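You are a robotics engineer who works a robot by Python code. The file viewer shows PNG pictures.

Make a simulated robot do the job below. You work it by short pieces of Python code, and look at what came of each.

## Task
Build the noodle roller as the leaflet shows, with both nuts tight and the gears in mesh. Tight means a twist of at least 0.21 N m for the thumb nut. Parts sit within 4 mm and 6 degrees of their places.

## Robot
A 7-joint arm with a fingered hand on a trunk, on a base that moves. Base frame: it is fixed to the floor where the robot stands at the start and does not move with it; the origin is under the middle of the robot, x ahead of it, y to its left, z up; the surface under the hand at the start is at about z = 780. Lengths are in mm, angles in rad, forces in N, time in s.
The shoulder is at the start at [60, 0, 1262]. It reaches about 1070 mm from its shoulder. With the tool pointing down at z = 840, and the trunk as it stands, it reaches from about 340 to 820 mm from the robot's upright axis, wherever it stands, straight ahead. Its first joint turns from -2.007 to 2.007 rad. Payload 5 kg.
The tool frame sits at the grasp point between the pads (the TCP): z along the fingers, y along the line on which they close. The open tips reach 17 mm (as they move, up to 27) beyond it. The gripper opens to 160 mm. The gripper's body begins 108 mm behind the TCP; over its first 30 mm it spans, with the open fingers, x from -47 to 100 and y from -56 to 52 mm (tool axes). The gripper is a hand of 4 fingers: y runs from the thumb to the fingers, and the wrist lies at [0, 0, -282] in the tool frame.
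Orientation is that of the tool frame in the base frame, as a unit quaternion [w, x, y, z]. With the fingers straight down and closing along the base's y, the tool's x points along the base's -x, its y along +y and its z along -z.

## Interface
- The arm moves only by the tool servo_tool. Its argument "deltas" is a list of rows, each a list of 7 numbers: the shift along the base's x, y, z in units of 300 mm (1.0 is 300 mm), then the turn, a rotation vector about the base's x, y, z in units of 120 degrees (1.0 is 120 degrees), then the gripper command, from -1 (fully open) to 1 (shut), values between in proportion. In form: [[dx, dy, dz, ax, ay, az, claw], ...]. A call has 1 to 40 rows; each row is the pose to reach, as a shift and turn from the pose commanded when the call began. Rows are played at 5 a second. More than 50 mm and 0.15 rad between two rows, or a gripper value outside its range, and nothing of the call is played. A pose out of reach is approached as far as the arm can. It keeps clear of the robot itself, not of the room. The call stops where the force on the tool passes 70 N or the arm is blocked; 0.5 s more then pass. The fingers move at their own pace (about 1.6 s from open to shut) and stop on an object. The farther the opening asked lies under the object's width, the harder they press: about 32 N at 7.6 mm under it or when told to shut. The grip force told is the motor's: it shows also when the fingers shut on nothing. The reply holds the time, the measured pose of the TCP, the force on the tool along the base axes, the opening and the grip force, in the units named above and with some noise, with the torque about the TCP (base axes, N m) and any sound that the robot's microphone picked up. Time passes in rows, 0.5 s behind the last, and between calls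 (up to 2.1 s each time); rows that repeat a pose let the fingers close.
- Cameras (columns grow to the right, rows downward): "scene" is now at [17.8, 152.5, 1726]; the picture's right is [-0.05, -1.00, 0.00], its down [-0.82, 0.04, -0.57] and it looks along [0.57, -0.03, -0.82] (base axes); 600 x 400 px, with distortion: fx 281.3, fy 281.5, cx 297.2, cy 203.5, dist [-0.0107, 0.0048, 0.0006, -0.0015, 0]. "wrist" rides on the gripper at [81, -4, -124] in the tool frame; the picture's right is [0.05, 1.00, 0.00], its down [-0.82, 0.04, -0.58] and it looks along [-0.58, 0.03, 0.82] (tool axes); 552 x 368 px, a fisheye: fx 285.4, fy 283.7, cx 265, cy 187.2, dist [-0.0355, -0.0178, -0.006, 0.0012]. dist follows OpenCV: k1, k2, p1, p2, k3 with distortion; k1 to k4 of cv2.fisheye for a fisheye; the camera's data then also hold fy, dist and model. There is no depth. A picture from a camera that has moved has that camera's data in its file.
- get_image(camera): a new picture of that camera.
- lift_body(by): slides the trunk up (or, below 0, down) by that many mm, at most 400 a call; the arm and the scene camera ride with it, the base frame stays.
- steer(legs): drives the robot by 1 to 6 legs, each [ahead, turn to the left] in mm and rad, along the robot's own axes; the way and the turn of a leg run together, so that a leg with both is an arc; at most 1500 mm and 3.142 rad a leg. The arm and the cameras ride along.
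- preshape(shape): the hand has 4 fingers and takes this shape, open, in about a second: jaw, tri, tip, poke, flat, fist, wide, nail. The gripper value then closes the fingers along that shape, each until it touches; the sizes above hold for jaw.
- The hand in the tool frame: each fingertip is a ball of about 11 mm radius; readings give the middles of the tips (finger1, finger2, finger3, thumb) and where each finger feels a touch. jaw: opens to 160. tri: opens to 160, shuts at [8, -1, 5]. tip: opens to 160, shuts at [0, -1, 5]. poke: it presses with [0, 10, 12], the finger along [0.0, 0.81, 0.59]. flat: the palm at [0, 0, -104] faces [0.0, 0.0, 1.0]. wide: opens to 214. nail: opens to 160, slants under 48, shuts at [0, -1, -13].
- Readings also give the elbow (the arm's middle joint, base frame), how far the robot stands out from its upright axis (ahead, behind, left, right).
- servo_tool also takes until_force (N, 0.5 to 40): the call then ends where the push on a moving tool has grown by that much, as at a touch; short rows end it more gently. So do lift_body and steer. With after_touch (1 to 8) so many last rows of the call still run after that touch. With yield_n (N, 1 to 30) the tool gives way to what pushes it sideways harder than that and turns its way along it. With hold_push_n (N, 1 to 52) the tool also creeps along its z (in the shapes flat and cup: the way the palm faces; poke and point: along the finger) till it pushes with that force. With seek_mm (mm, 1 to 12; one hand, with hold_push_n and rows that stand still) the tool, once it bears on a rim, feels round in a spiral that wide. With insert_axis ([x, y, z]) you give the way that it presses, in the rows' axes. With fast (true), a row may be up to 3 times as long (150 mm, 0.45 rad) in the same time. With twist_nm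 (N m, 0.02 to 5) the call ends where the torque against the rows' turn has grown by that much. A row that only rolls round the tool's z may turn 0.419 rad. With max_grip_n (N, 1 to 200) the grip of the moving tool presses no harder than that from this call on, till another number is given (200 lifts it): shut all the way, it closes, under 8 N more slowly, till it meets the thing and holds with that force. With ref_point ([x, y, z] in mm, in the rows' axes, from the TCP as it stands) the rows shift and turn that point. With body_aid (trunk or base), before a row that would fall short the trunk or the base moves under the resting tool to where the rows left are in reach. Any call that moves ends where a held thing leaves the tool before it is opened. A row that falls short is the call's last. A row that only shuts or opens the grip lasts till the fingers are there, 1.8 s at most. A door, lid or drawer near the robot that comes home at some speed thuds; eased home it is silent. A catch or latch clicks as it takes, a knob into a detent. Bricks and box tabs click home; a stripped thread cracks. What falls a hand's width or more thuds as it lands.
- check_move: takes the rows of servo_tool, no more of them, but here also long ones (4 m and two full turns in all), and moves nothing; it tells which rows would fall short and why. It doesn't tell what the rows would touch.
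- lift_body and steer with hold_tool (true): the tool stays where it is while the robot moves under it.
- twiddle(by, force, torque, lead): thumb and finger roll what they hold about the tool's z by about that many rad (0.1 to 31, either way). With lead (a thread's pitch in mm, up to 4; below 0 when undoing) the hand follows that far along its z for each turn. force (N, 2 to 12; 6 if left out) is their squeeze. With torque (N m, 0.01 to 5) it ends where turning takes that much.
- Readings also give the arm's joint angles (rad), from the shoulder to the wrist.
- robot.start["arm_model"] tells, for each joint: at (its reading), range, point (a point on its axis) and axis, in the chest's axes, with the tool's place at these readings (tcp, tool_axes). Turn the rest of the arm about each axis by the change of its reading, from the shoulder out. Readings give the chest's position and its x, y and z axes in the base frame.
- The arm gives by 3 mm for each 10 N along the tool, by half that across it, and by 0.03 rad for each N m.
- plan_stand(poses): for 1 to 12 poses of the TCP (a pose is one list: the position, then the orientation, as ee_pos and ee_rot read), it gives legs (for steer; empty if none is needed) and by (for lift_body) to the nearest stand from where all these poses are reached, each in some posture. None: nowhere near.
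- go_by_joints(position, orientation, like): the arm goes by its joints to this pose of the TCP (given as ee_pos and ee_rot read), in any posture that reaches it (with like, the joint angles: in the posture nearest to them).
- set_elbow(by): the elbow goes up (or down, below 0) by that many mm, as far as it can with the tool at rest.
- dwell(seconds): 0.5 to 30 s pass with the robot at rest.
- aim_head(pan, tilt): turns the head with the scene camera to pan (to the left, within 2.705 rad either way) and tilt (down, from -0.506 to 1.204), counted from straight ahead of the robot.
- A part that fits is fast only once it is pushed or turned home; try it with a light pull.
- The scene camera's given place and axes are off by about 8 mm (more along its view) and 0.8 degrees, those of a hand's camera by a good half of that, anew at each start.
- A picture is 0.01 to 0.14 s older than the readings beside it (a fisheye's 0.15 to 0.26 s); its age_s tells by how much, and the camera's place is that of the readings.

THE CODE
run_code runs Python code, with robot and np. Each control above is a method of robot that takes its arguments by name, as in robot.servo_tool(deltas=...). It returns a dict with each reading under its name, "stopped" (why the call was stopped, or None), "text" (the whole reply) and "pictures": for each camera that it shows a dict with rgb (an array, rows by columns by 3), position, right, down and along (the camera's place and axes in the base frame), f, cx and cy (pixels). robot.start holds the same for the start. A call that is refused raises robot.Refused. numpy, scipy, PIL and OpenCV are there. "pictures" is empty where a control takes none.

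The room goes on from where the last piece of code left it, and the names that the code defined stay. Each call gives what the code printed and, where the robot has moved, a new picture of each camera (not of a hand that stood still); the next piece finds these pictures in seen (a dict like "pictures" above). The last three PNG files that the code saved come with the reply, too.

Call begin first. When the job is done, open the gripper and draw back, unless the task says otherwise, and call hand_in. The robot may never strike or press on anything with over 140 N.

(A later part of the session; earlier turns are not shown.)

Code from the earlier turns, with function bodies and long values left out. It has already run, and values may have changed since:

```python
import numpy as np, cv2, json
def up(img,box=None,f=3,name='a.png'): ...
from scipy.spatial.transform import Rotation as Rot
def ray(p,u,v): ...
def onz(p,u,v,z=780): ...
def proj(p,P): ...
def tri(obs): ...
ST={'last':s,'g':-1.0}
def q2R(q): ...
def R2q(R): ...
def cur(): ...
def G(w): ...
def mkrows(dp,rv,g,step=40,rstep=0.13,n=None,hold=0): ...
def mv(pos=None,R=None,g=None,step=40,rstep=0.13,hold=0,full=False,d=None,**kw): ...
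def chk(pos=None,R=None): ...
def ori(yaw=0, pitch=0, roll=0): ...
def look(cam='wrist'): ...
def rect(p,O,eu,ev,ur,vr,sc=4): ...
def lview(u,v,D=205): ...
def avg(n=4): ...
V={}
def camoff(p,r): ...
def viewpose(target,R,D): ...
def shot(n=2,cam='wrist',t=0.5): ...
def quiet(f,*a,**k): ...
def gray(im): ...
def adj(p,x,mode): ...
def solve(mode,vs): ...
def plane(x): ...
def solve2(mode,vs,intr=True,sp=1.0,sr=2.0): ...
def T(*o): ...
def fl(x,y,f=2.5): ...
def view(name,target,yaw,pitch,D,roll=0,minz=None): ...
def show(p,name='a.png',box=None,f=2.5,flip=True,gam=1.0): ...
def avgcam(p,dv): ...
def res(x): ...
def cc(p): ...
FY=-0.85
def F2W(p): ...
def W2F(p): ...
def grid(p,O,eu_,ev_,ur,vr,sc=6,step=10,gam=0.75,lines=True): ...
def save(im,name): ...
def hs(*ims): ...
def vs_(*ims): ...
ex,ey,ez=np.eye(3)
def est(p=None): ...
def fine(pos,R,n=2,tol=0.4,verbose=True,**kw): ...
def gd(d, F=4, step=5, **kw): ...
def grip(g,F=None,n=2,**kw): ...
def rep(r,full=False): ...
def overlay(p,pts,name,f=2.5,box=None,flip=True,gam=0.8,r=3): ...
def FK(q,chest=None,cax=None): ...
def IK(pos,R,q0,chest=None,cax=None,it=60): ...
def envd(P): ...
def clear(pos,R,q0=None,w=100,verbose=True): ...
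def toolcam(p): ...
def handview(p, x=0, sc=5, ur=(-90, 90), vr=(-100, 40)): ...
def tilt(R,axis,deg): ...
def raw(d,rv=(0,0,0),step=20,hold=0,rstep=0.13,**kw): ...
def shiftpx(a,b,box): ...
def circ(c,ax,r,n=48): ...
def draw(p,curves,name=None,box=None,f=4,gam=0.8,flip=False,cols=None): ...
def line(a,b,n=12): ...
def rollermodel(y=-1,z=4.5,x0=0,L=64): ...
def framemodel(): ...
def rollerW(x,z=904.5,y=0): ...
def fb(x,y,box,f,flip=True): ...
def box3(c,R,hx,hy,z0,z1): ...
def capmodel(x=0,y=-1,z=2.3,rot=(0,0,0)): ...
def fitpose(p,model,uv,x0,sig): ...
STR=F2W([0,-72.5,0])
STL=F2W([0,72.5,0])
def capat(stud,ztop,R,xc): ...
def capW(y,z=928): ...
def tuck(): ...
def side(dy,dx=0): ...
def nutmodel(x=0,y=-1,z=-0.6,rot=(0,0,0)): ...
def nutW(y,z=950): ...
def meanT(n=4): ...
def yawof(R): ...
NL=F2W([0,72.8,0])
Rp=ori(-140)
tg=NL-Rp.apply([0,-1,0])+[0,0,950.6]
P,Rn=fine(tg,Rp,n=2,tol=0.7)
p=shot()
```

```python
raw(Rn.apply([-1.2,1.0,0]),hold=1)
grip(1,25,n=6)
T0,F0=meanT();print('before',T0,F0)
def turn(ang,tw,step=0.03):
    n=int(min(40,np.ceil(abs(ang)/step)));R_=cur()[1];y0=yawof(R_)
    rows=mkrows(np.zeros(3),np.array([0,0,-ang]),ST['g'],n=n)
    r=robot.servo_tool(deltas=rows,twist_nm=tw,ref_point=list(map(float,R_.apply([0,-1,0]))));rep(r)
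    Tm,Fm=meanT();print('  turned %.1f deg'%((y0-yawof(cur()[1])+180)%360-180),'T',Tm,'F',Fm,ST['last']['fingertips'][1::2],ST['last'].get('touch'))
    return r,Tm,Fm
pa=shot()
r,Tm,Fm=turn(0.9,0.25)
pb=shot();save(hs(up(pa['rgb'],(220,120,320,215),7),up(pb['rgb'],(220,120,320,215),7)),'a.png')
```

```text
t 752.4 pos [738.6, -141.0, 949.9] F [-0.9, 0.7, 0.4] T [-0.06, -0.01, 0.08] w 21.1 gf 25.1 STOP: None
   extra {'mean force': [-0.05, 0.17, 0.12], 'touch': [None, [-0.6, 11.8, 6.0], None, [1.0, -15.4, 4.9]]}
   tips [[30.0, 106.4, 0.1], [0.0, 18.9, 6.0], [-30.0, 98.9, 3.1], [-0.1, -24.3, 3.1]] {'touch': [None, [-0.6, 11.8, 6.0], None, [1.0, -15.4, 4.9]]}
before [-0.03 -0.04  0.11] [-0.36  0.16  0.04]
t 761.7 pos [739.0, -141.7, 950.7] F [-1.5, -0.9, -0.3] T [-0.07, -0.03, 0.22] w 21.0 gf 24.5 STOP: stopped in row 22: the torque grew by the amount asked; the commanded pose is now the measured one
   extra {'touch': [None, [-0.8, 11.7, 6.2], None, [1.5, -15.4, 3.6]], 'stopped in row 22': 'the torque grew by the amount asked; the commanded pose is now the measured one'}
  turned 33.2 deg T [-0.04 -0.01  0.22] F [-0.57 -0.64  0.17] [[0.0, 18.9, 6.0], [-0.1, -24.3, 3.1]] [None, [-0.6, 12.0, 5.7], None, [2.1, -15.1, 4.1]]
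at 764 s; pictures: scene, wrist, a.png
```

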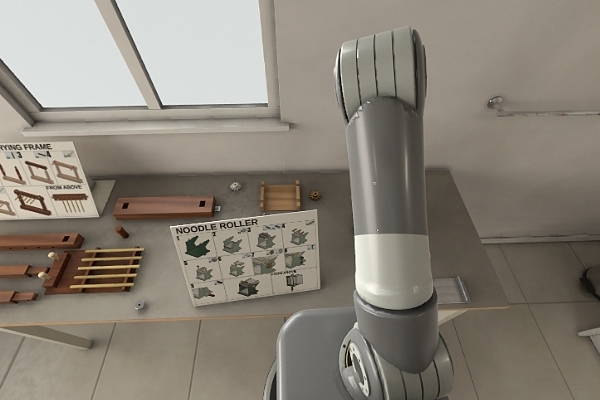

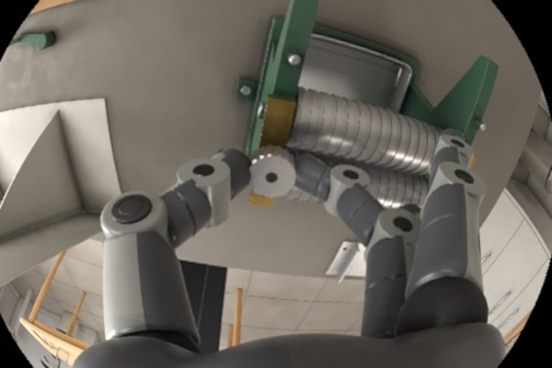

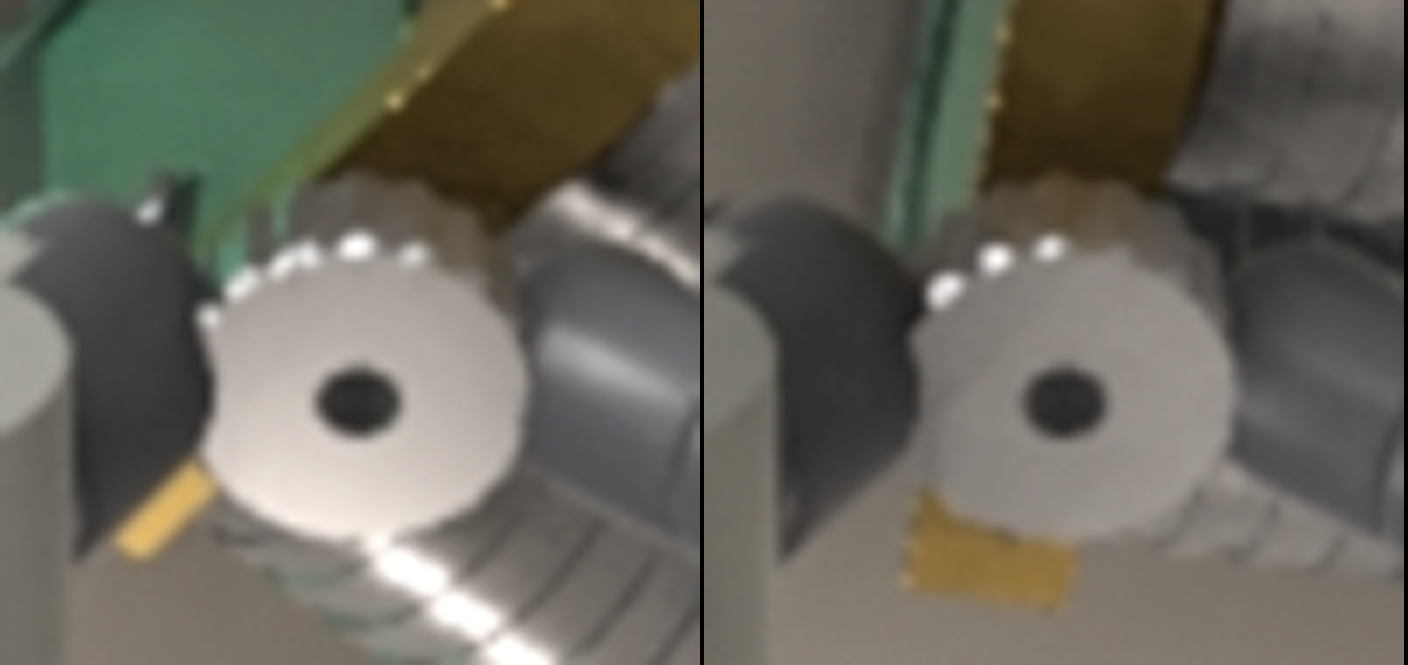

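```python
np.set_printoptions(precision=3,suppress=True,linewidth=170)
for i in range(3):
    R_=cur()[1]
    r=robot.servo_tool(deltas=mkrows(np.zeros(3),np.array([0,0,-0.025]),1,n=2,hold=1),ref_point=list(map(float,R_.apply([0,-1,0]))));t1=r['torque'][2]
    Tm,Fm=meanT();print(round(yawof(cur()[1]),1),t1,Tm,Fm,ST['last'].get('touch'),r['stopped'],r.get('sound'))
```

```text
-174.3 0.3 [-0.058 -0.013  0.295] [-0.765 -0.073  0.062] [None, [-0.9, 11.6, 6.7], None, [1.9, -15.8, 3.5]] None None
-175.9 0.33 [-0.04  -0.013  0.385] [-0.762 -2.575  0.22 ] [None, [-2.3, 13.6, 5.9], None, [2.0, -15.0, 3.8]] None None
-177.0 0.38 [-0.073 -0.03   0.382] [-0.117 -3.125 -0.05 ] [None, [-2.2, 12.9, 5.9], None, [2.0, -14.3, 4.0]] None None
at 772 s; pictures: scene, wrist
```

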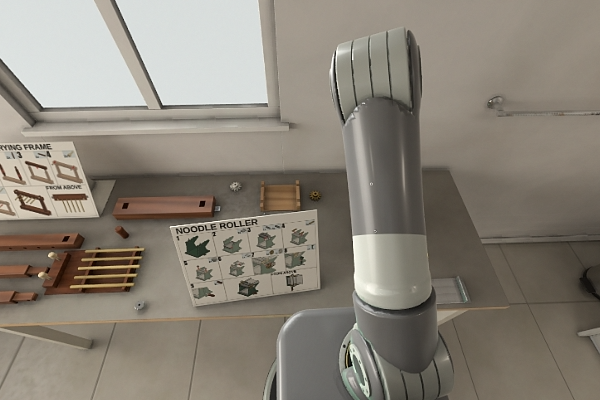

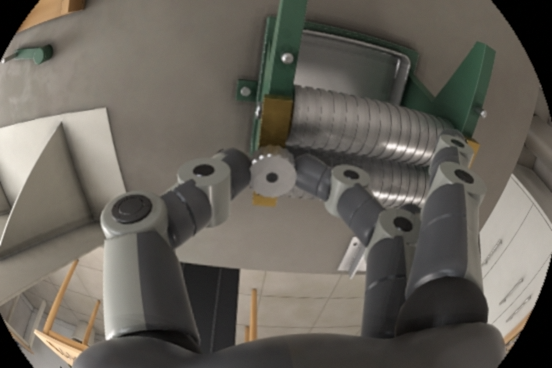

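```python
np.set_printoptions(precision=2,suppress=True,linewidth=170)
grip(G(44),n=3)
r=gd([0,0,40],3,step=8)
quiet(mv,[700,-120,1120],ori(-135))
quiet(mv,[630,-20,1180],ori(-90))
x,y,h=ST['last']['robot x, y, heading']
print(robot.plan_stand(poses=[[494,626,802]+R2q(ori(-90))])['text'])
r=side(250-y,130-x)
```

```text
t 774.0 pos [738.7, -141.9, 950.1] F [-0.5, 0.7, 0.5] T [0.01, -0.04, -0.03] w 43.9 gf 0.1 STOP: None
   extra {'mean force': [0.15, -0.9, 0.22]}
   tips [[30.9, 125.2, -14.4], [0.2, 33.5, 5.8], [-30.4, 124.0, -13.8], [0.0, -34.2, 4.3]] {}
t 776.0 pos [739.3, -141.2, 988.0] F [-1.0, 0.0, 0.2] T [-0.05, -0.01, 0.01] w 43.9 gf 0.1 STOP: None
legs: [[0.0, 0.785], [106.1, 0.0], [0.0, -0.785]]
by: 0.0
t 790.4 pos [536.1, 302.8, 1182.8] F [-0.2, 0.0, 0.1] T [-0.02, 0.0, 0.01] w 43.9 gf 0.1 STOP: None
[110.7, 250.7, 0.124]
at 790 s; pictures: scene, wrist
```

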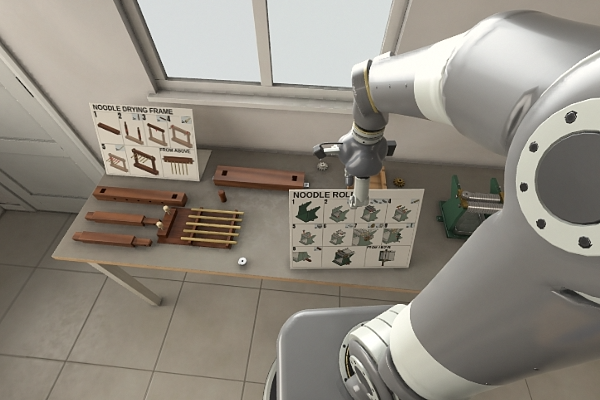

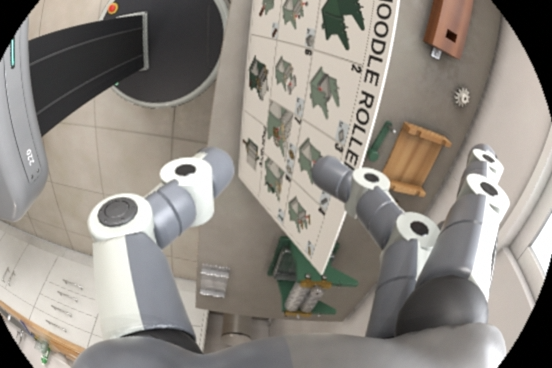

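```python
Rg=ori(-135)
quiet(mv,[500,620,1150],Rg,g=G(42))
r=quiet(mv,[494,626,900],Rg);print(r['elbow'],r['joint angles'])
quiet(mv,[494,626,835],Rg);p=shot();V['n4']=p
save(grid(p,[0,0,802.2],ex,ey,(467,522),(599,654),10,5),'a.png')
```

```text
[345.8, 487.3, 1518.0] [-0.791, 0.738, -0.094, 1.963, 0.012, 0.52, 1.374]
at 796 s; pictures: scene, wrist, a.png
```

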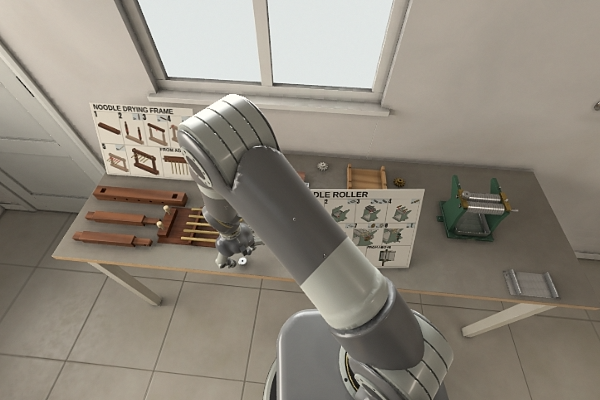

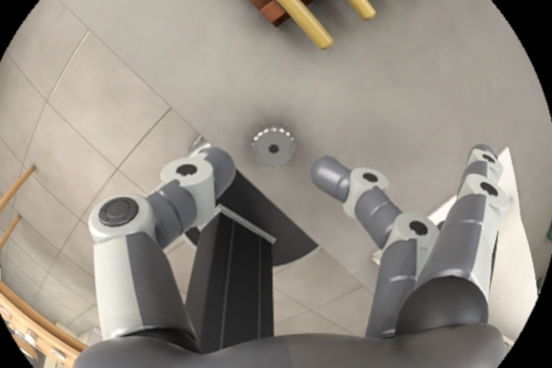

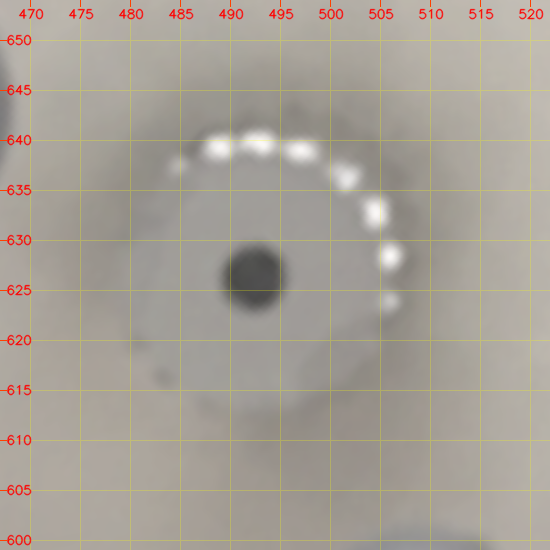

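```python
def blob(p,uv,r=9,dark=True):
    g=cv2.cvtColor(p['rgb'],cv2.COLOR_RGB2GRAY).astype(float);u,v=uv
    for it in range(4):
        yy,xx=np.mgrid[0:g.shape[0],0:g.shape[1]];d=np.hypot(xx-u,yy-v)
        bg=np.median(g[(d>r)&(d<r+3)]);w=(bg-g) if dark else (g-bg);m=d<=r
        w=np.clip(w/np.percentile(w[m],90),0,1);w=np.where(m&(w>0.35),w,0);u,v=(w*xx).sum()/w.sum(),(w*yy).sum()/w.sum()
    return u,v
def intool(p,u,v,z):
    o,d=ray(toolcam(p),u,v);return o+d*(z-o[2])/d[2]
def holetool(p,ztool,guess=(0,-1),r=9):
    uv=blob(p,proj(toolcam(p),[guess[0],guess[1],ztool])[0],r);return intool(p,*uv,ztool)
tg=np.array([492.4,626.2,801.6])-Rg.apply([0,-1,0])
P,_=fine(tg+[0,0,15],Rg,n=1,tol=0.7)
r=gd(tg-P,3,step=4)
if r['stopped']: raw([0,0,1.0],hold=1)
for i in range(3):
    p=shot();P,Rn=est(p);h=holetool(p,P[2]-802.2);print(P,h)
    e=h-[0,-1,h[2]];dz=tg[2]-P[2]
    if abs(e[0])<0.7 and abs(e[1])<1.2 and abs(dz)<1.2: break
    raw(Rn.apply(e)*0.8+[0,0,dz*0.7],hold=1)
grip(1,12,n=6)
r=gd([0,0,30],6,step=6)
p=shot();xn=holetool(p,h[2]);print(xn)
draw(toolcam(p),nutmodel(*xn),'a.png',(220,125,320,215),8);
```

```text
at [490.91 625.71 817.1 ] err [-2.19  0.21  0.5 ] roterr(mrad) [-1.44 -0.94  2.77] F [0.06, -0.08, -0.1]
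t 798.9 pos [493.9, 624.3, 803.2] F [0.0, -0.3, 0.2] T [0.0, -0.02, -0.02] w 42.3 gf 0.1 STOP: None
[492.41 624.12 802.75] [ 0.57 -1.53  0.55]
t 801.7 pos [493.7, 624.2, 803.0] F [0.5, 0.2, -0.8] T [0.01, 0.0, 0.01] w 22.9 gf 11.9 STOP: None
   extra {'mean force': [-0.1, 0.13, -0.01], 'touch': [None, [-1.2, 13.2, 5.6], None, [2.3, -13.1, 4.4]]}
   tips [[29.6, 97.7, 2.6], [-0.3, 20.9, 5.8], [-29.9, 98.7, 4.2], [0.2, -22.6, 3.7]] {'touch': [None, [-1.2, 13.2, 5.6], None, [2.3, -13.1, 4.4]]}
t 803.3 pos [493.2, 624.0, 831.5] F [0.1, -0.2, -0.7] T [0.0, 0.03, -0.01] w 22.9 gf 12.4 STOP: None
   extra {'touch': [None, [-0.8, 12.9, 6.1], None, [1.8, -12.6, 3.9]]}
[0.15 0.48 0.55]
at 804 s; pictures: scene, wrist, a.png
```

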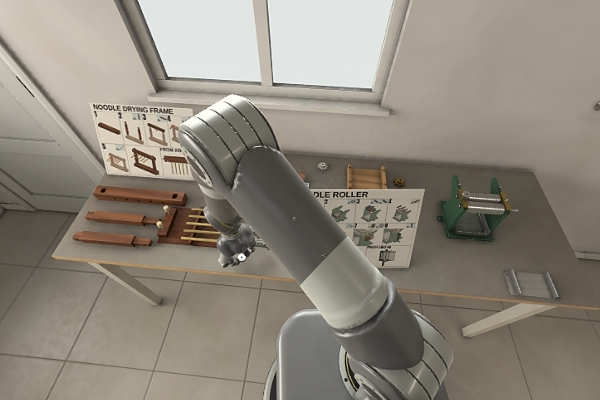

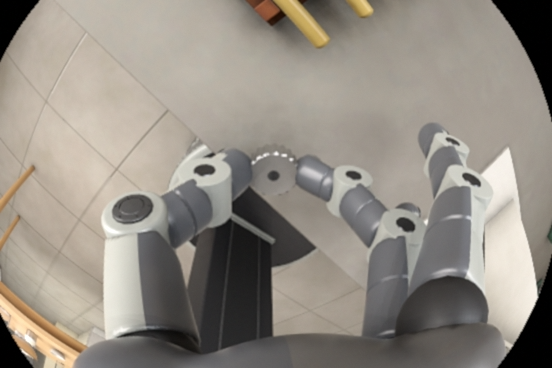

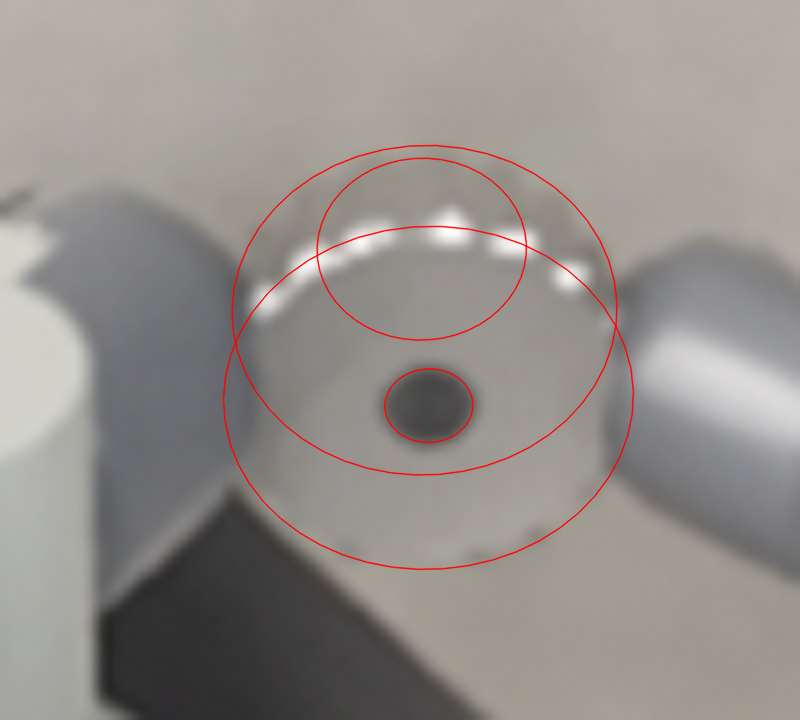

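```python
quiet(mv,[494,620,1000],Rg,step=30)
quiet(mv,[500,560,1180],Rg,step=30)
quiet(mv,[540,300,1180],ori(-120),step=35)
x,y,h=ST['last']['robot x, y, heading']
r=side(-70-y,195-x)
Rp=ori(-180+FY)
tg=STR-Rp.apply(xn)*[1,1,0]
quiet(mv,tg+[-20,40,1080],Rp,step=30)
quiet(mv,tg+[0,0,1000],Rp,step=25)
P,Rn=fine(tg+[0,0,988],Rp,n=2,tol=0.7)
p=shot();P,Rn=est(p);print(W2F(P),p['r']['joint angles']);xn=holetool(p,xn[2]);print(xn)
save(hs(draw(p,framemodel()+capW(-72.5),None,(220,70,320,215),7),draw(toolcam(p),nutmodel(*xn),None,(220,70,320,215),7)),'a.png')
```

```text
t 819.7 pos [615.9, -102.4, 1182.6] F [-0.4, -0.5, -0.7] T [-0.07, 0.0, 0.03] w 22.5 gf 12.4 STOP: None
   extra {'touch': [None, [-1.4, 13.0, 5.8], None, [2.1, -13.3, 4.0]]}
[183.2, -76.3, -0.037]
at [ 736.93 -286.91  989.42] err [ 1.05 -1.    1.42] roterr(mrad) [-1.5  -0.39  1.16] F [0.3, -0.12, -0.71]
[  0.91 -72.96 989.42] [-0.024, 0.681, -0.487, 1.84, 0.23, 0.853, 0.607]
[0.67 0.65 0.55]
at 826 s; pictures: scene, wrist, a.png
```

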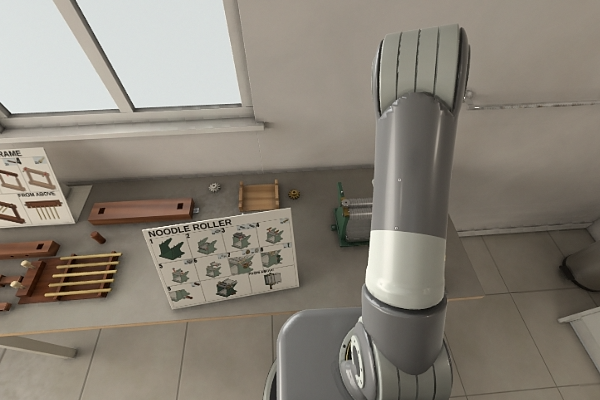

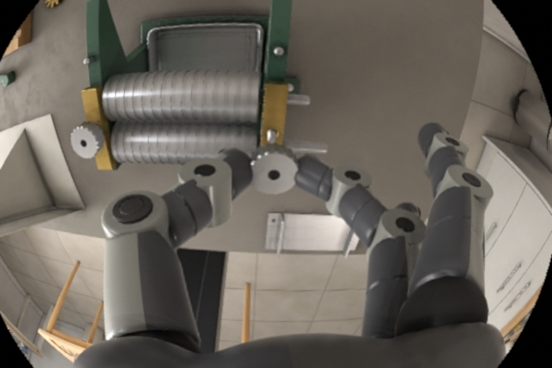

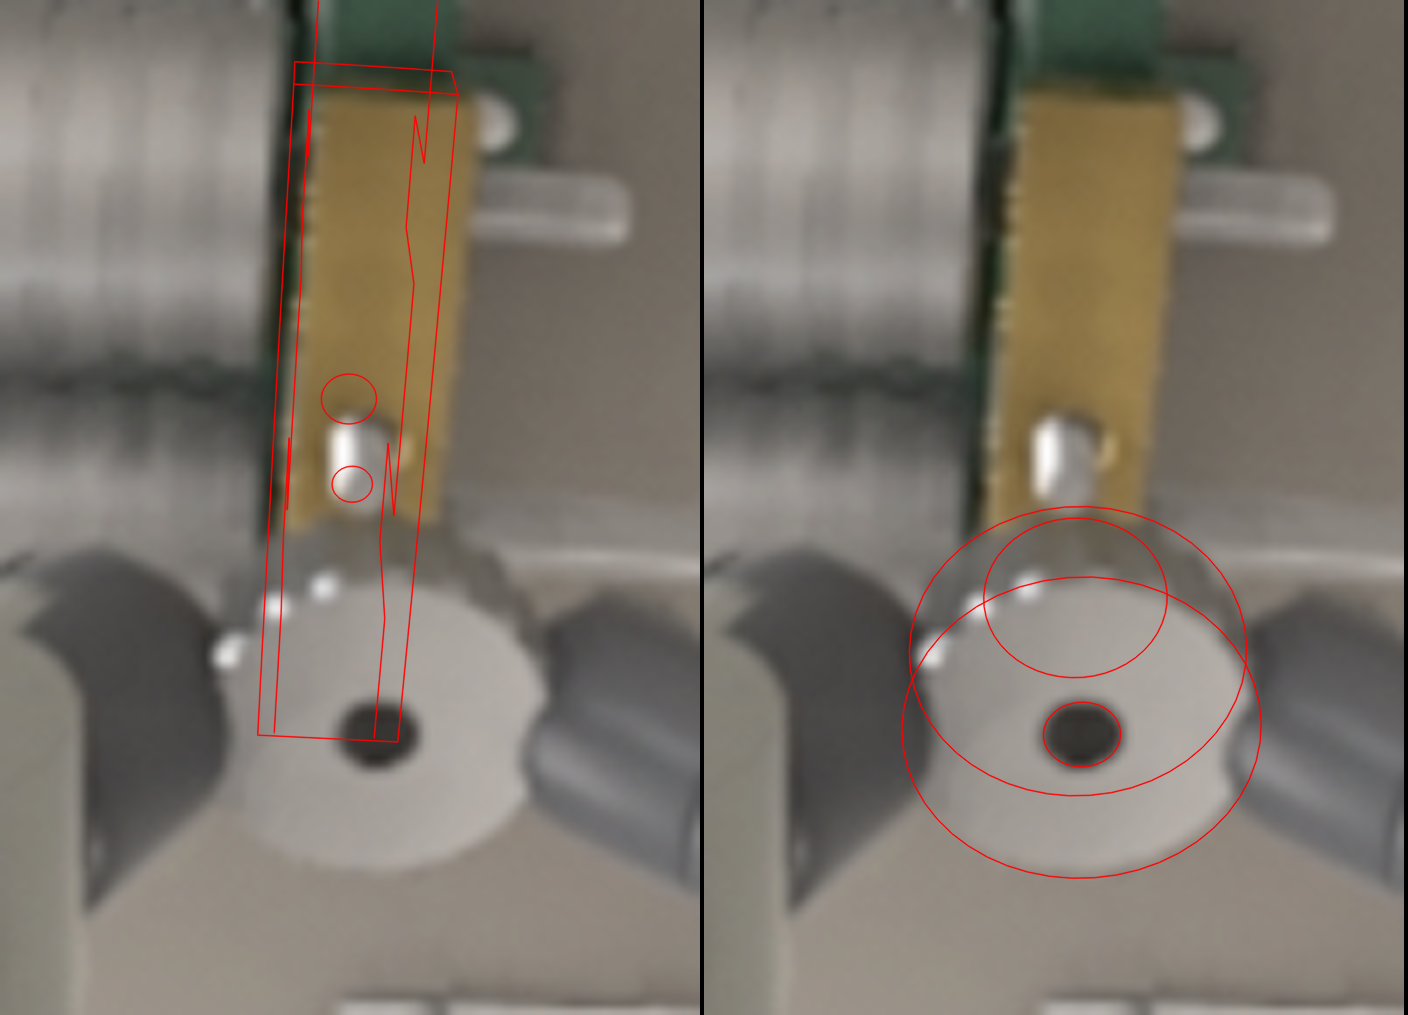

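```python
raw([-2.5,-0.2,-20],hold=1)
P,Rn=est();c_=W2F(P+Rn.apply(xn+[0,0,22]));print('nut bottom',c_)
d=np.array([-0.7,-73.6,0])-c_;
if np.hypot(d[0],d[1])>0.6: raw([d[0]*0.7,d[1]*0.7,0],hold=1)
for i in range(2):
    r=gd([0,0,-16],2.5,step=1)
    p=shot();P,Rn=est(p);F=np.array(p['r']['mean force']);print('nut bottom',W2F(P+Rn.apply(xn+[0,0,22])),F)
    if np.hypot(F[0],F[1])<1: break
    raw([F[0]*.25,F[1]*.25,0],hold=1)
```

```text
nut bottom [ -2.3  -73.78 946.56]
t 832.2 pos [735.4, -287.0, 954.7] F [-1.4, -0.8, -0.8] T [-0.02, 0.02, -0.05] w 22.1 gf 11.7 STOP: stopped in row 16: the force on the tool changed by as much as was asked; the commanded pose now lies on the row's line, as far along as the tool got
   extra {'touch': [None, [-1.0, 12.2, 6.1], None, [0.9, -13.4, 3.7]], 'stopped in row 16': "the force on the tool changed by as much as was asked; the commanded pose now lies on the row's line, as far along as the tool got"}
nut bottom [ -0.35 -73.76 932.42] [-2.46 -1.2  -1.01]
t 834.5 pos [735.4, -287.1, 954.3] F [-0.7, 0.1, 1.4] T [-0.01, -0.01, 0.0] w 22.1 gf 12.1 STOP: stopped in row 4: the force on the tool changed by as much as was asked; the commanded pose now lies on the row's line, as far along as the tool got
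   extra {'touch': [None, [-1.2, 13.3, 6.6], None, [1.3, -14.4, 3.9]], 'stopped in row 4': "the force on the tool changed by as much as was asked; the commanded pose now lies on the row's line, as far along as the tool got"}
nut bottom [ -0.63 -73.92 932.28] [-0.65 -0.21  0.57]
at 835 s; pictures: scene, wrist
```

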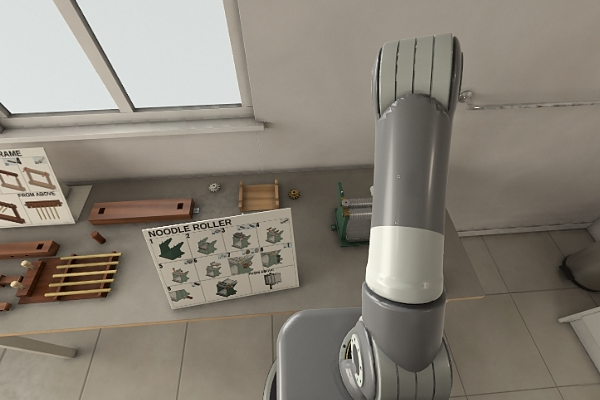

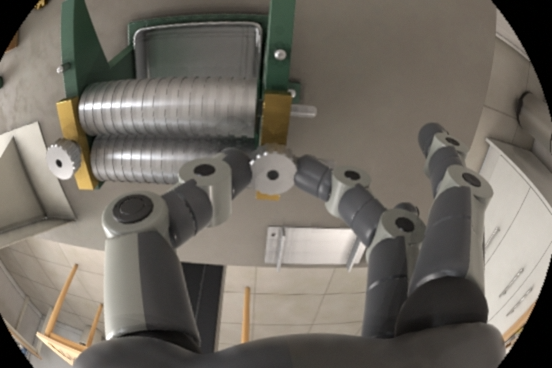

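```python
def stroke(deg,xn_,tw=0.15,push=0.0,step=0.12):
    R_=cur()[1];y0=yawof(R_);ang=np.radians(deg);n=int(np.ceil(ang/step))
    rows=mkrows(np.array([0,0,-deg/360-push]),np.array([0,0,-ang]),1,n=n)
    r=robot.servo_tool(deltas=rows,twist_nm=tw,ref_point=list(map(float,R_.apply([xn_[0],xn_[1],0]))));ST['last']=r
    Tm,Fm=meanT(2);t_=(y0-yawof(cur()[1]))%360
    print('stroke %.0f'%t_,'z',ST['last']['ee_pos'][2],'T',Tm,'F',Fm,r['stopped'],r.get('sound',''));return t_,r
def regrip(psi,ztop,F=14,dz=0.5):
    quiet(grip,G(40),n=2)
    R_=cur()[1];ang=np.radians((psi-yawof(R_))%360)
    r=robot.servo_tool(deltas=mkrows(np.zeros(3),np.array([0,0,ang]),ST['g'],rstep=0.14,hold=1));ST['last']=r
    for i in range(3):
        p=shot(1);P,Rn=est(p);h=holetool(p,P[2]-ztop)
        e=h-[0,-0.5,h[2]];z_=ztop+dz-P[2]
        if abs(e[0])<0.7 and abs(e[1])<1.2 and abs(z_)<1.0: break
        raw(Rn.apply(e)*0.8+[0,0,z_*0.7],(ori(psi)*Rn.inv()).as_rotvec()*0.7,hold=1)
    quiet(grip,1,F,n=5)
    p=shot(1);h=holetool(p,h[2]);Tm,Fm=meanT(2);print('regrip',W2F(P),'nut in tool',h,'T',Tm,'F',Fm);return h
tot=0
t_,r=stroke(110,xn,push=0.4);tot+=t_
for k in range(2):
    h=regrip(-85,954.5-tot/360)
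    t_,r=stroke(200,h,push=0.3);tot+=t_
    if r['stopped']: break
print(tot)
```

```text
stroke 110 z 955.4 T [0.01 0.03 0.02] F [-3.33  1.99  0.32] None 
regrip [  1.26 -74.1  954.74] nut in tool [-0.77 -0.57  0.55] T [ 0.01  0.02 -0.04] F [-1.5   0.1   0.07]
stroke 200 z 954.2 T [0.01 0.01 0.02] F [-1.04 -0.73  0.04] None 
regrip [  0.04 -73.82 954.34] nut in tool [-0.72  0.29  0.7 ] T [-0.01 -0.01  0.02] F [-0.54 -0.03 -0.11]
stroke 200 z 954.3 T [ 0.01  0.04 -0.01] F [-0.32  0.48  2.9 ] None 
509.9509555350146
at 879 s; pictures: scene, wrist
```

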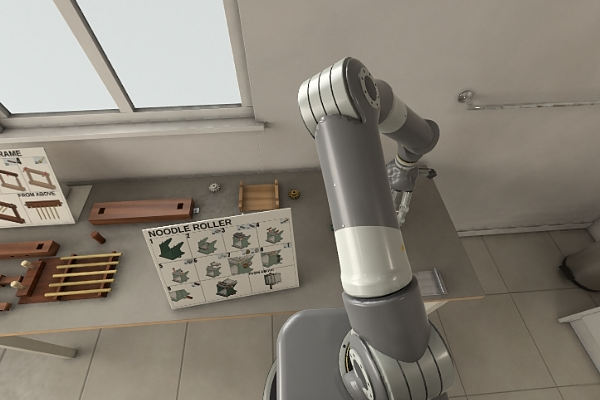

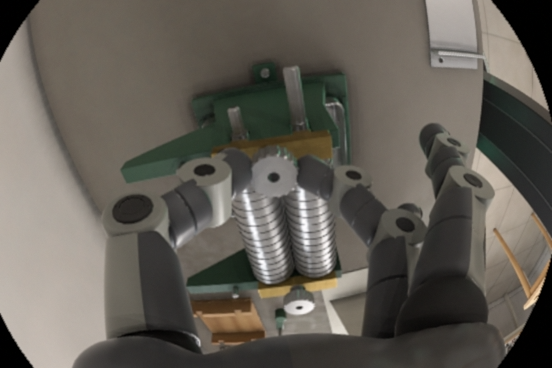

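```python
r=raw([0,0,2.0],hold=3);print('pull',r['mean force'],r['ee_pos']);ok=r['mean force'][2]<-2
r=raw([0,0,-1.3],hold=2);print(r['mean force'])
if ok:
  for k in range(8):
    h=regrip(-85,max(954.7-tot/360,950),dz=0.8)
    t_,r=stroke(200,h,tw=0.16);tot+=t_
    if r['stopped']: break
print(tot/360)
```

```text
pull [-0.25, -0.27, -3.42] [736.0, -288.3, 955.2]
[-0.97, 0.42, 0.2]
regrip [  0.28 -74.42 954.42] nut in tool [ 0.11 -0.44  1.13] T [ 0.02 -0.04 -0.01] F [-0.27 -0.02 -0.04]
stroke 200 z 953.1 T [0.01 0.03 0.01] F [-0.75 -0.64  0.13] None 
regrip [  0.74 -73.28 952.21] nut in tool [ 0.15 -0.42 -0.51] T [ 0.04 -0.03  0.03] F [-0.11  0.59 -0.27]
stroke 200 z 953.1 T [0.   0.1  0.04] F [-3.64 -2.3  -0.18] None 
regrip [  0.32 -72.91 953.15] nut in tool [-0.55 -0.37  0.97] T [ 0.01 -0.01  0.  ] F [-0.73  0.1   0.12]
stroke 200 z 953.2 T [0.01 0.04 0.01] F [-0.72 -1.    0.18] None 
regrip [  0.13 -72.76 952.54] nut in tool [-0.73 -0.4   0.93] T [ 0.01 -0.02 -0.02] F [-0.43 -0.04  0.06]
stroke 200 z 951.3 T [0.01 0.08 0.01] F [-4.28  1.61  0.05] None 
regrip [ -0.82 -74.2  951.6 ] nut in tool [0.38 0.25 0.54] T [0.   0.03 0.06] F [-0.93  0.15 -0.08]
stroke 200 z 952.2 T [ 0.01 -0.01  0.15] F [-0.41 -1.06  0.49] None 
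regrip [  0.74 -73.85 950.89] nut in tool [-0.17 -0.43  0.39] T [-0.01 -0.   -0.03] F [-1.31  0.03 -0.04]
stroke 29 z 951.1 T [ 0.01 -0.01  0.12] F [-0.56 -0.12  0.35] stopped in row 5: the torque grew by the amount asked; the commanded pose is now the measured one 
4.275275382731772
at 1000 s; pictures: scene, wrist
```

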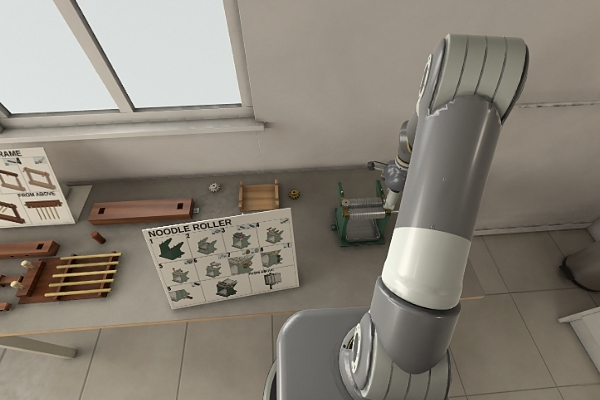

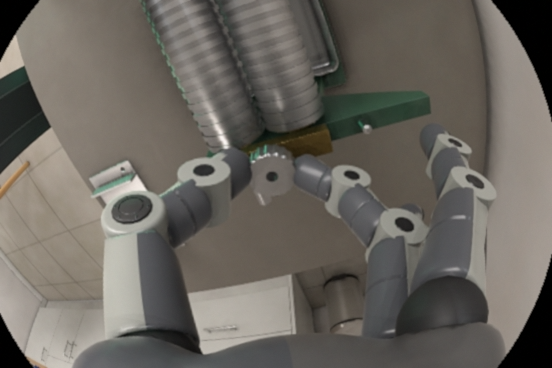

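```python
quiet(grip,1,25,n=4)
np.set_printoptions(precision=3,suppress=True,linewidth=170)
for i in range(20):
    R_=cur()[1]
    r=robot.servo_tool(deltas=mkrows(np.zeros(3),np.array([0,0,-0.06]),1,n=3,hold=1),ref_point=list(map(float,R_.apply([h[0],h[1],0]))))
    Tm,Fm=meanT(3);print(round(yawof(cur()[1]),1),Tm,Fm,[t is not None for t in ST['last'].get('touch')],r['stopped'],r.get('sound'))
    if Tm[2]>0.325: break
np.set_printoptions(precision=2,suppress=True,linewidth=170)
```

```text
-117.3 [-0.003 -0.027  0.197] [-2.413  0.76   0.047] [False, True, False, True] None None
-120.7 [-0.013 -0.01   0.23 ] [-3.257 -0.037  0.053] [False, True, False, True] None None
-123.9 [ 0.007 -0.023  0.233] [-3.403  1.017 -0.143] [False, True, False, True] None None
-127.7 [-0.02  -0.027  0.217] [-0.853 -0.1   -0.15 ] [False, True, False, True] None None
-131.1 [-0.007 -0.057  0.257] [-0.327  0.12   0.633] [False, True, False, True] None None
-134.5 [-0.03  -0.037  0.263] [-1.457 -0.103 -0.3  ] [False, True, False, True] None None
-137.9 [-0.01  -0.01   0.263] [-3.213  0.303 -0.047] [False, True, False, True] None None
-141.1 [-0.027 -0.05   0.25 ] [-0.363  2.707  0.12 ] [False, True, False, True] None None
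-144.8 [-0.017 -0.023  0.283] [-2.88   0.667  0.187] [False, True, False, True] None None
-148.1 [-0.03  -0.023  0.303] [-2.863  0.623 -0.017] [False, True, False, True] None None
-151.5 [-0.03  -0.03   0.293] [-2.79   0.727  0.017] [False, True, False, True] None None
-155.0 [-0.017 -0.043  0.327] [-0.94   2.477 -0.02 ] [False, True, False, True] None None
at 1030 s; pictures: scene, wrist
```

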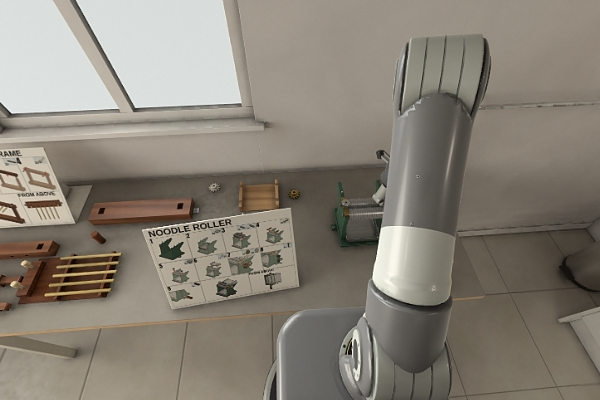

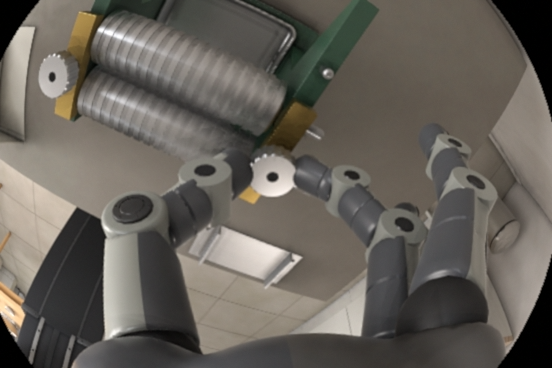

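```python
grip(G(44),n=3)
r=gd([0,0,40],3,step=8)
quiet(mv,[680,-330,1010],ori(-180))
quiet(robot.preshape,shape='jaw');ST['g']=-1
quiet(mv,[560,-375,960],ori(-180))
view('c2',[497,-377,785],-180,-15,235)
c1,c2=V['c1'],V['c2']
show(c2,'b.png',gam=0.9)
save(hs(grid(c2,[0,0,782],ex,ey,(450,550),(-470,-285),5,10,1),grid(c1,[0,0,782],ex,ey,(450,550),(-470,-285),5,10,1),grid(c2,[0,0,800],ex,ey,(450,550),(-470,-285),5,10,1)),'a.png')
```

```text
t 1031.5 pos [737.7, -288.1, 951.7] F [-0.1, -0.5, 0.1] T [0.01, -0.01, 0.03] w 44.5 gf 0.2 STOP: None
   extra {'mean force': [-0.57, 0.62, -0.01]}
   tips [[29.8, 120.6, -10.2], [-0.7, 31.4, 5.9], [-30.6, 123.7, -14.0], [-0.4, -35.6, 4.8]] {}
t 1033.6 pos [737.7, -288.7, 991.4] F [0.3, -0.1, 0.1] T [0.0, 0.03, -0.02] w 44.5 gf 0.0 STOP: None
c2 [529.5, -375.4, 863.5] [1.306, 0.784, 0.408, 2.321, 0.84, -0.093, -0.286]
at 1039 s; pictures: scene, wrist, b.png, a.png
```

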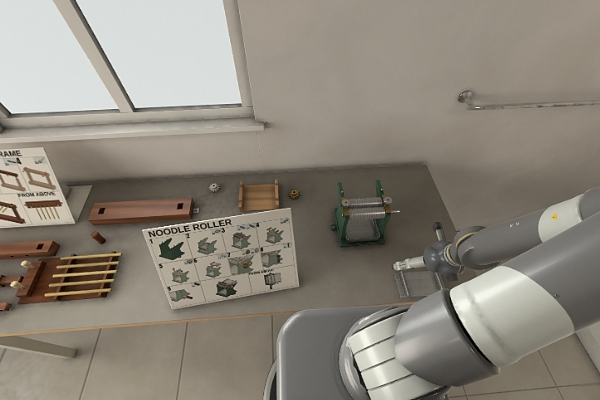

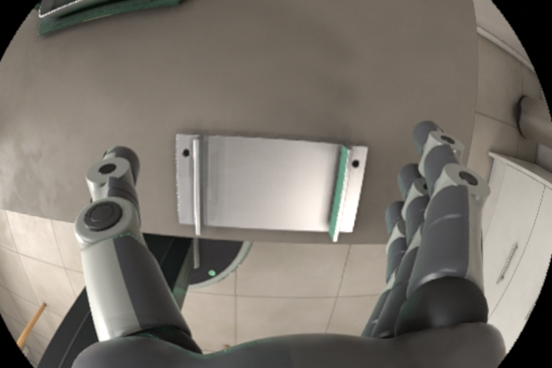

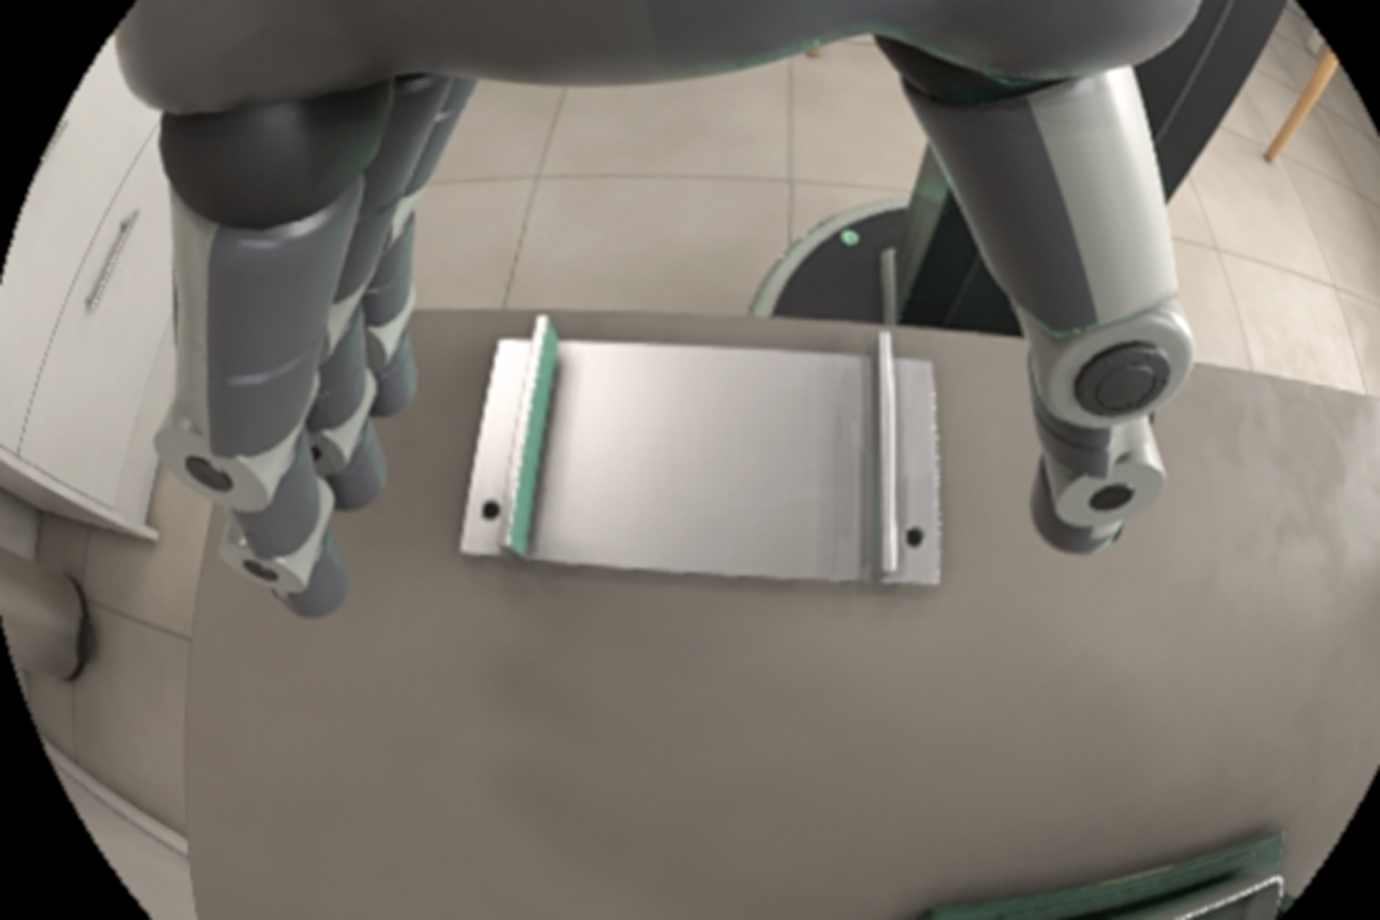

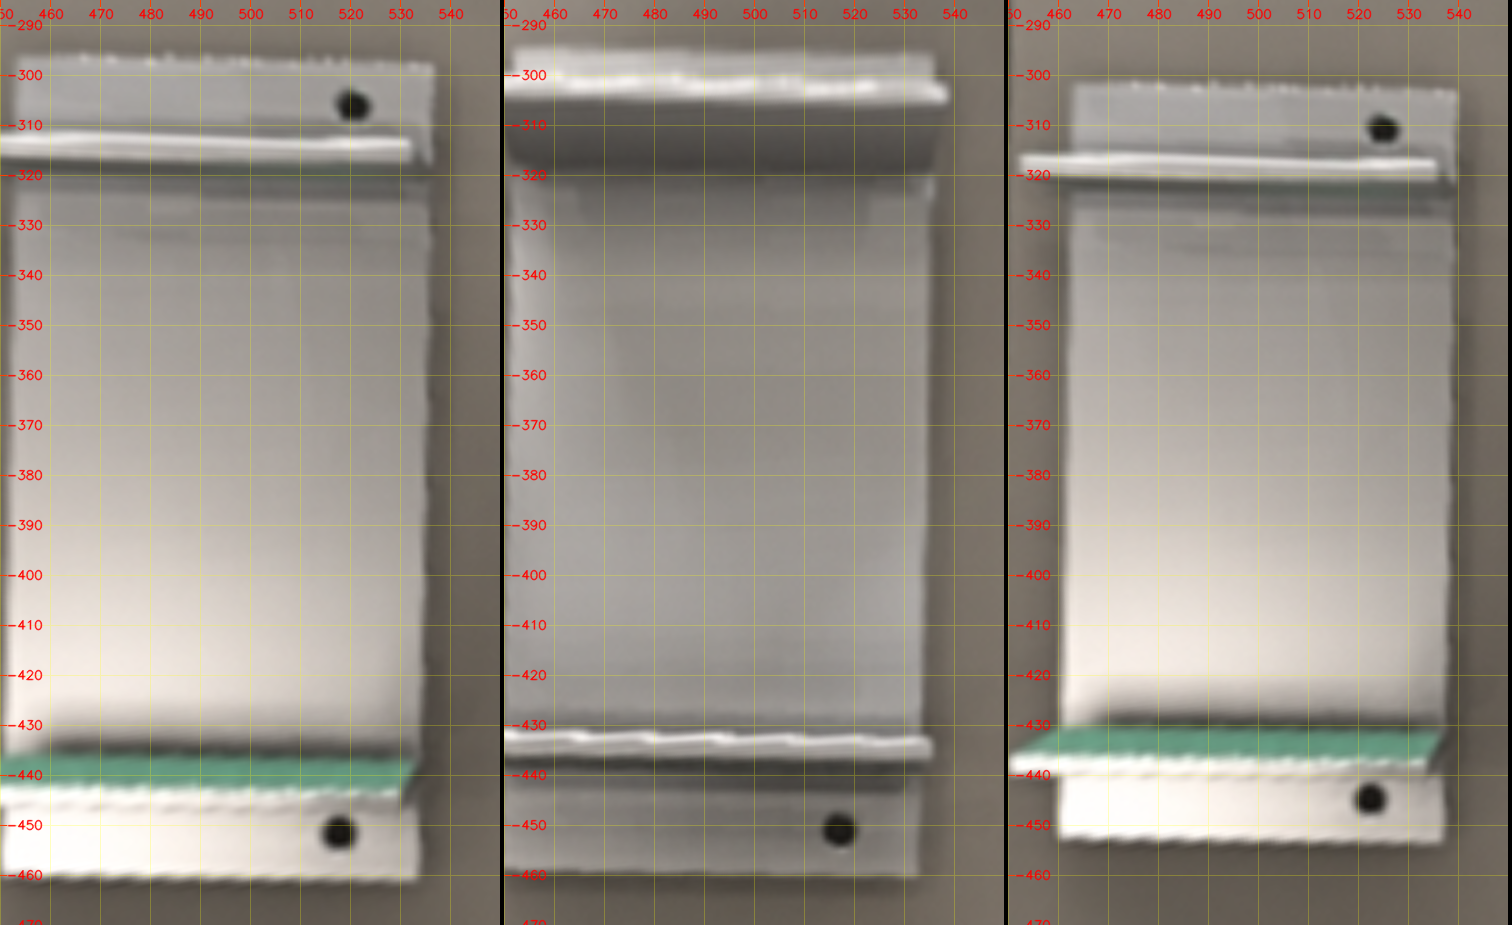

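```python
Rg=ori(-180-1.3);tg=np.array([501.7,-378.1,803])-Rg.apply([0,-1,0])
chk(tg,Rg)
quiet(mv,tg+[0,0,40],Rg,g=G(136))
P,_=fine(tg+[0,0,25],Rg,n=2,tol=0.7)
r=gd(tg-P+[0,0,-3],2.5,step=2)
print(r['fingertips'],r['joint angles'],est()[0]-tg)
```

```text
every row is in reach
fingertips at the last pose, as now bent (base frame): [[529.0, -468.0, 798.0], [499.0, -466.0, 798.0], [469.0, -466.0, 797.0], [503.0, -283.0, 801.0]]
at [ 501.06 -379.74  828.29] err [-0.62 -0.64  0.29] roterr(mrad) [ 0.01 -2.89  6.08] F [-0.08, -0.17, 0.29]
t 1047.1 pos [502.7, -378.9, 799.5] F [-0.4, -0.4, -0.7] T [-0.01, -0.02, 0.0] w 134.0 gf 0.0 STOP: None
[[30.1, 78.8, 5.7], [-0.5, 77.7, 6.0], [-29.1, 78.7, 5.9], [0.2, -81.0, 4.1]] [0.735, 0.897, -0.091, 2.171, 0.777, 0.119, -0.075] [ 0.11  0.17 -3.63]
at 1048 s; pictures: scene, wrist
```

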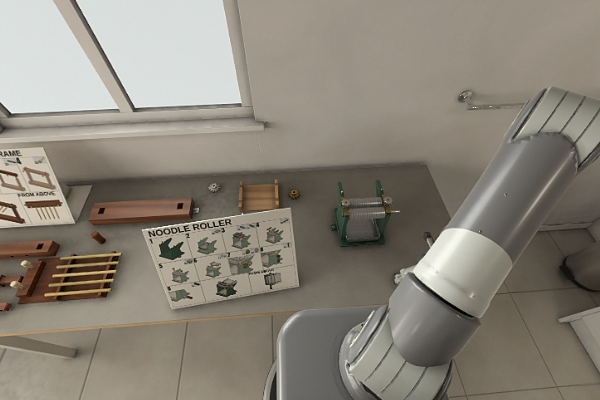

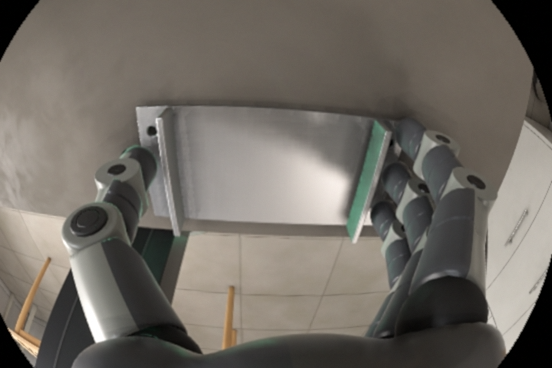

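```python
raw([0,0,2.2],hold=1);Pg,Rgg=est();print(Pg)
grip(1,16,n=5)
r=gd([0,0,30],6,step=6)
p=shot();print(p['r']['fingertips'],p['r']['mean force'],p['r']['torque'])
def chutemodel(x):
    R=Rot.from_rotvec(np.radians(x[3:]));f=lambda a:R.apply(a)+x[:3]
    cs=[f(circ([0,y,0],ez,3.6)) for y in(-72.5,72.5)]
    o=[[16,82,0],[-68,82,0],[-68,-82,0],[16,-82,0],[16,82,0]];cs.append(f(np.vstack([line(a,b) for a,b in zip(o[:-1],o[1:])])))
    for y in(-61.5,-57.5,57.5,61.5): cs.append(f(line([16,y,-17],[-68,y,-17])))
    return cs
xch=np.array([17.5,-1,Pg[2]-783,0,0,0])
draw(toolcam(p),chutemodel(xch),'a.png',(120,80,420,260),5);
```

```text
[ 501.56 -378.68  802.46]
t 1050.4 pos [502.2, -377.5, 802.2] F [-0.2, -0.4, 0.6] T [0.0, -0.04, 0.04] w 115.9 gf 15.6 STOP: None
   extra {'mean force': [0.18, -0.05, 0.39], 'touch': [[29.5, 59.1, 6.1], [-0.1, 58.7, 5.5], [-29.4, 58.1, 6.6], [-0.6, -65.0, 1.8]]}
   tips [[29.9, 66.7, 6.5], [-0.4, 67.2, 5.8], [-30.0, 66.6, 7.1], [0.5, -74.1, 3.8]] {'touch': [[29.5, 59.1, 6.1], [-0.1, 58.7, 5.5], [-29.4, 58.1, 6.6], [-0.6, -65.0, 1.8]]}
t 1052.1 pos [500.2, -378.5, 832.5] F [-0.4, -0.8, -1.6] T [-0.02, -0.03, 0.0] w 115.1 gf 15.7 STOP: None
   extra {'touch': [[29.8, 58.1, 7.1], [0.0, 58.7, 5.6], [-29.2, 58.5, 7.5], [0.6, -65.8, 2.1]]}
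[[29.9, 66.7, 6.5], [-0.4, 67.2, 5.8], [-30.0, 66.6, 7.1], [0.5, -74.1, 3.8]] [0.01, 0.05, -1.33] [0.01, -0.05, -0.01]
at 1053 s; pictures: scene, wrist, a.png
```

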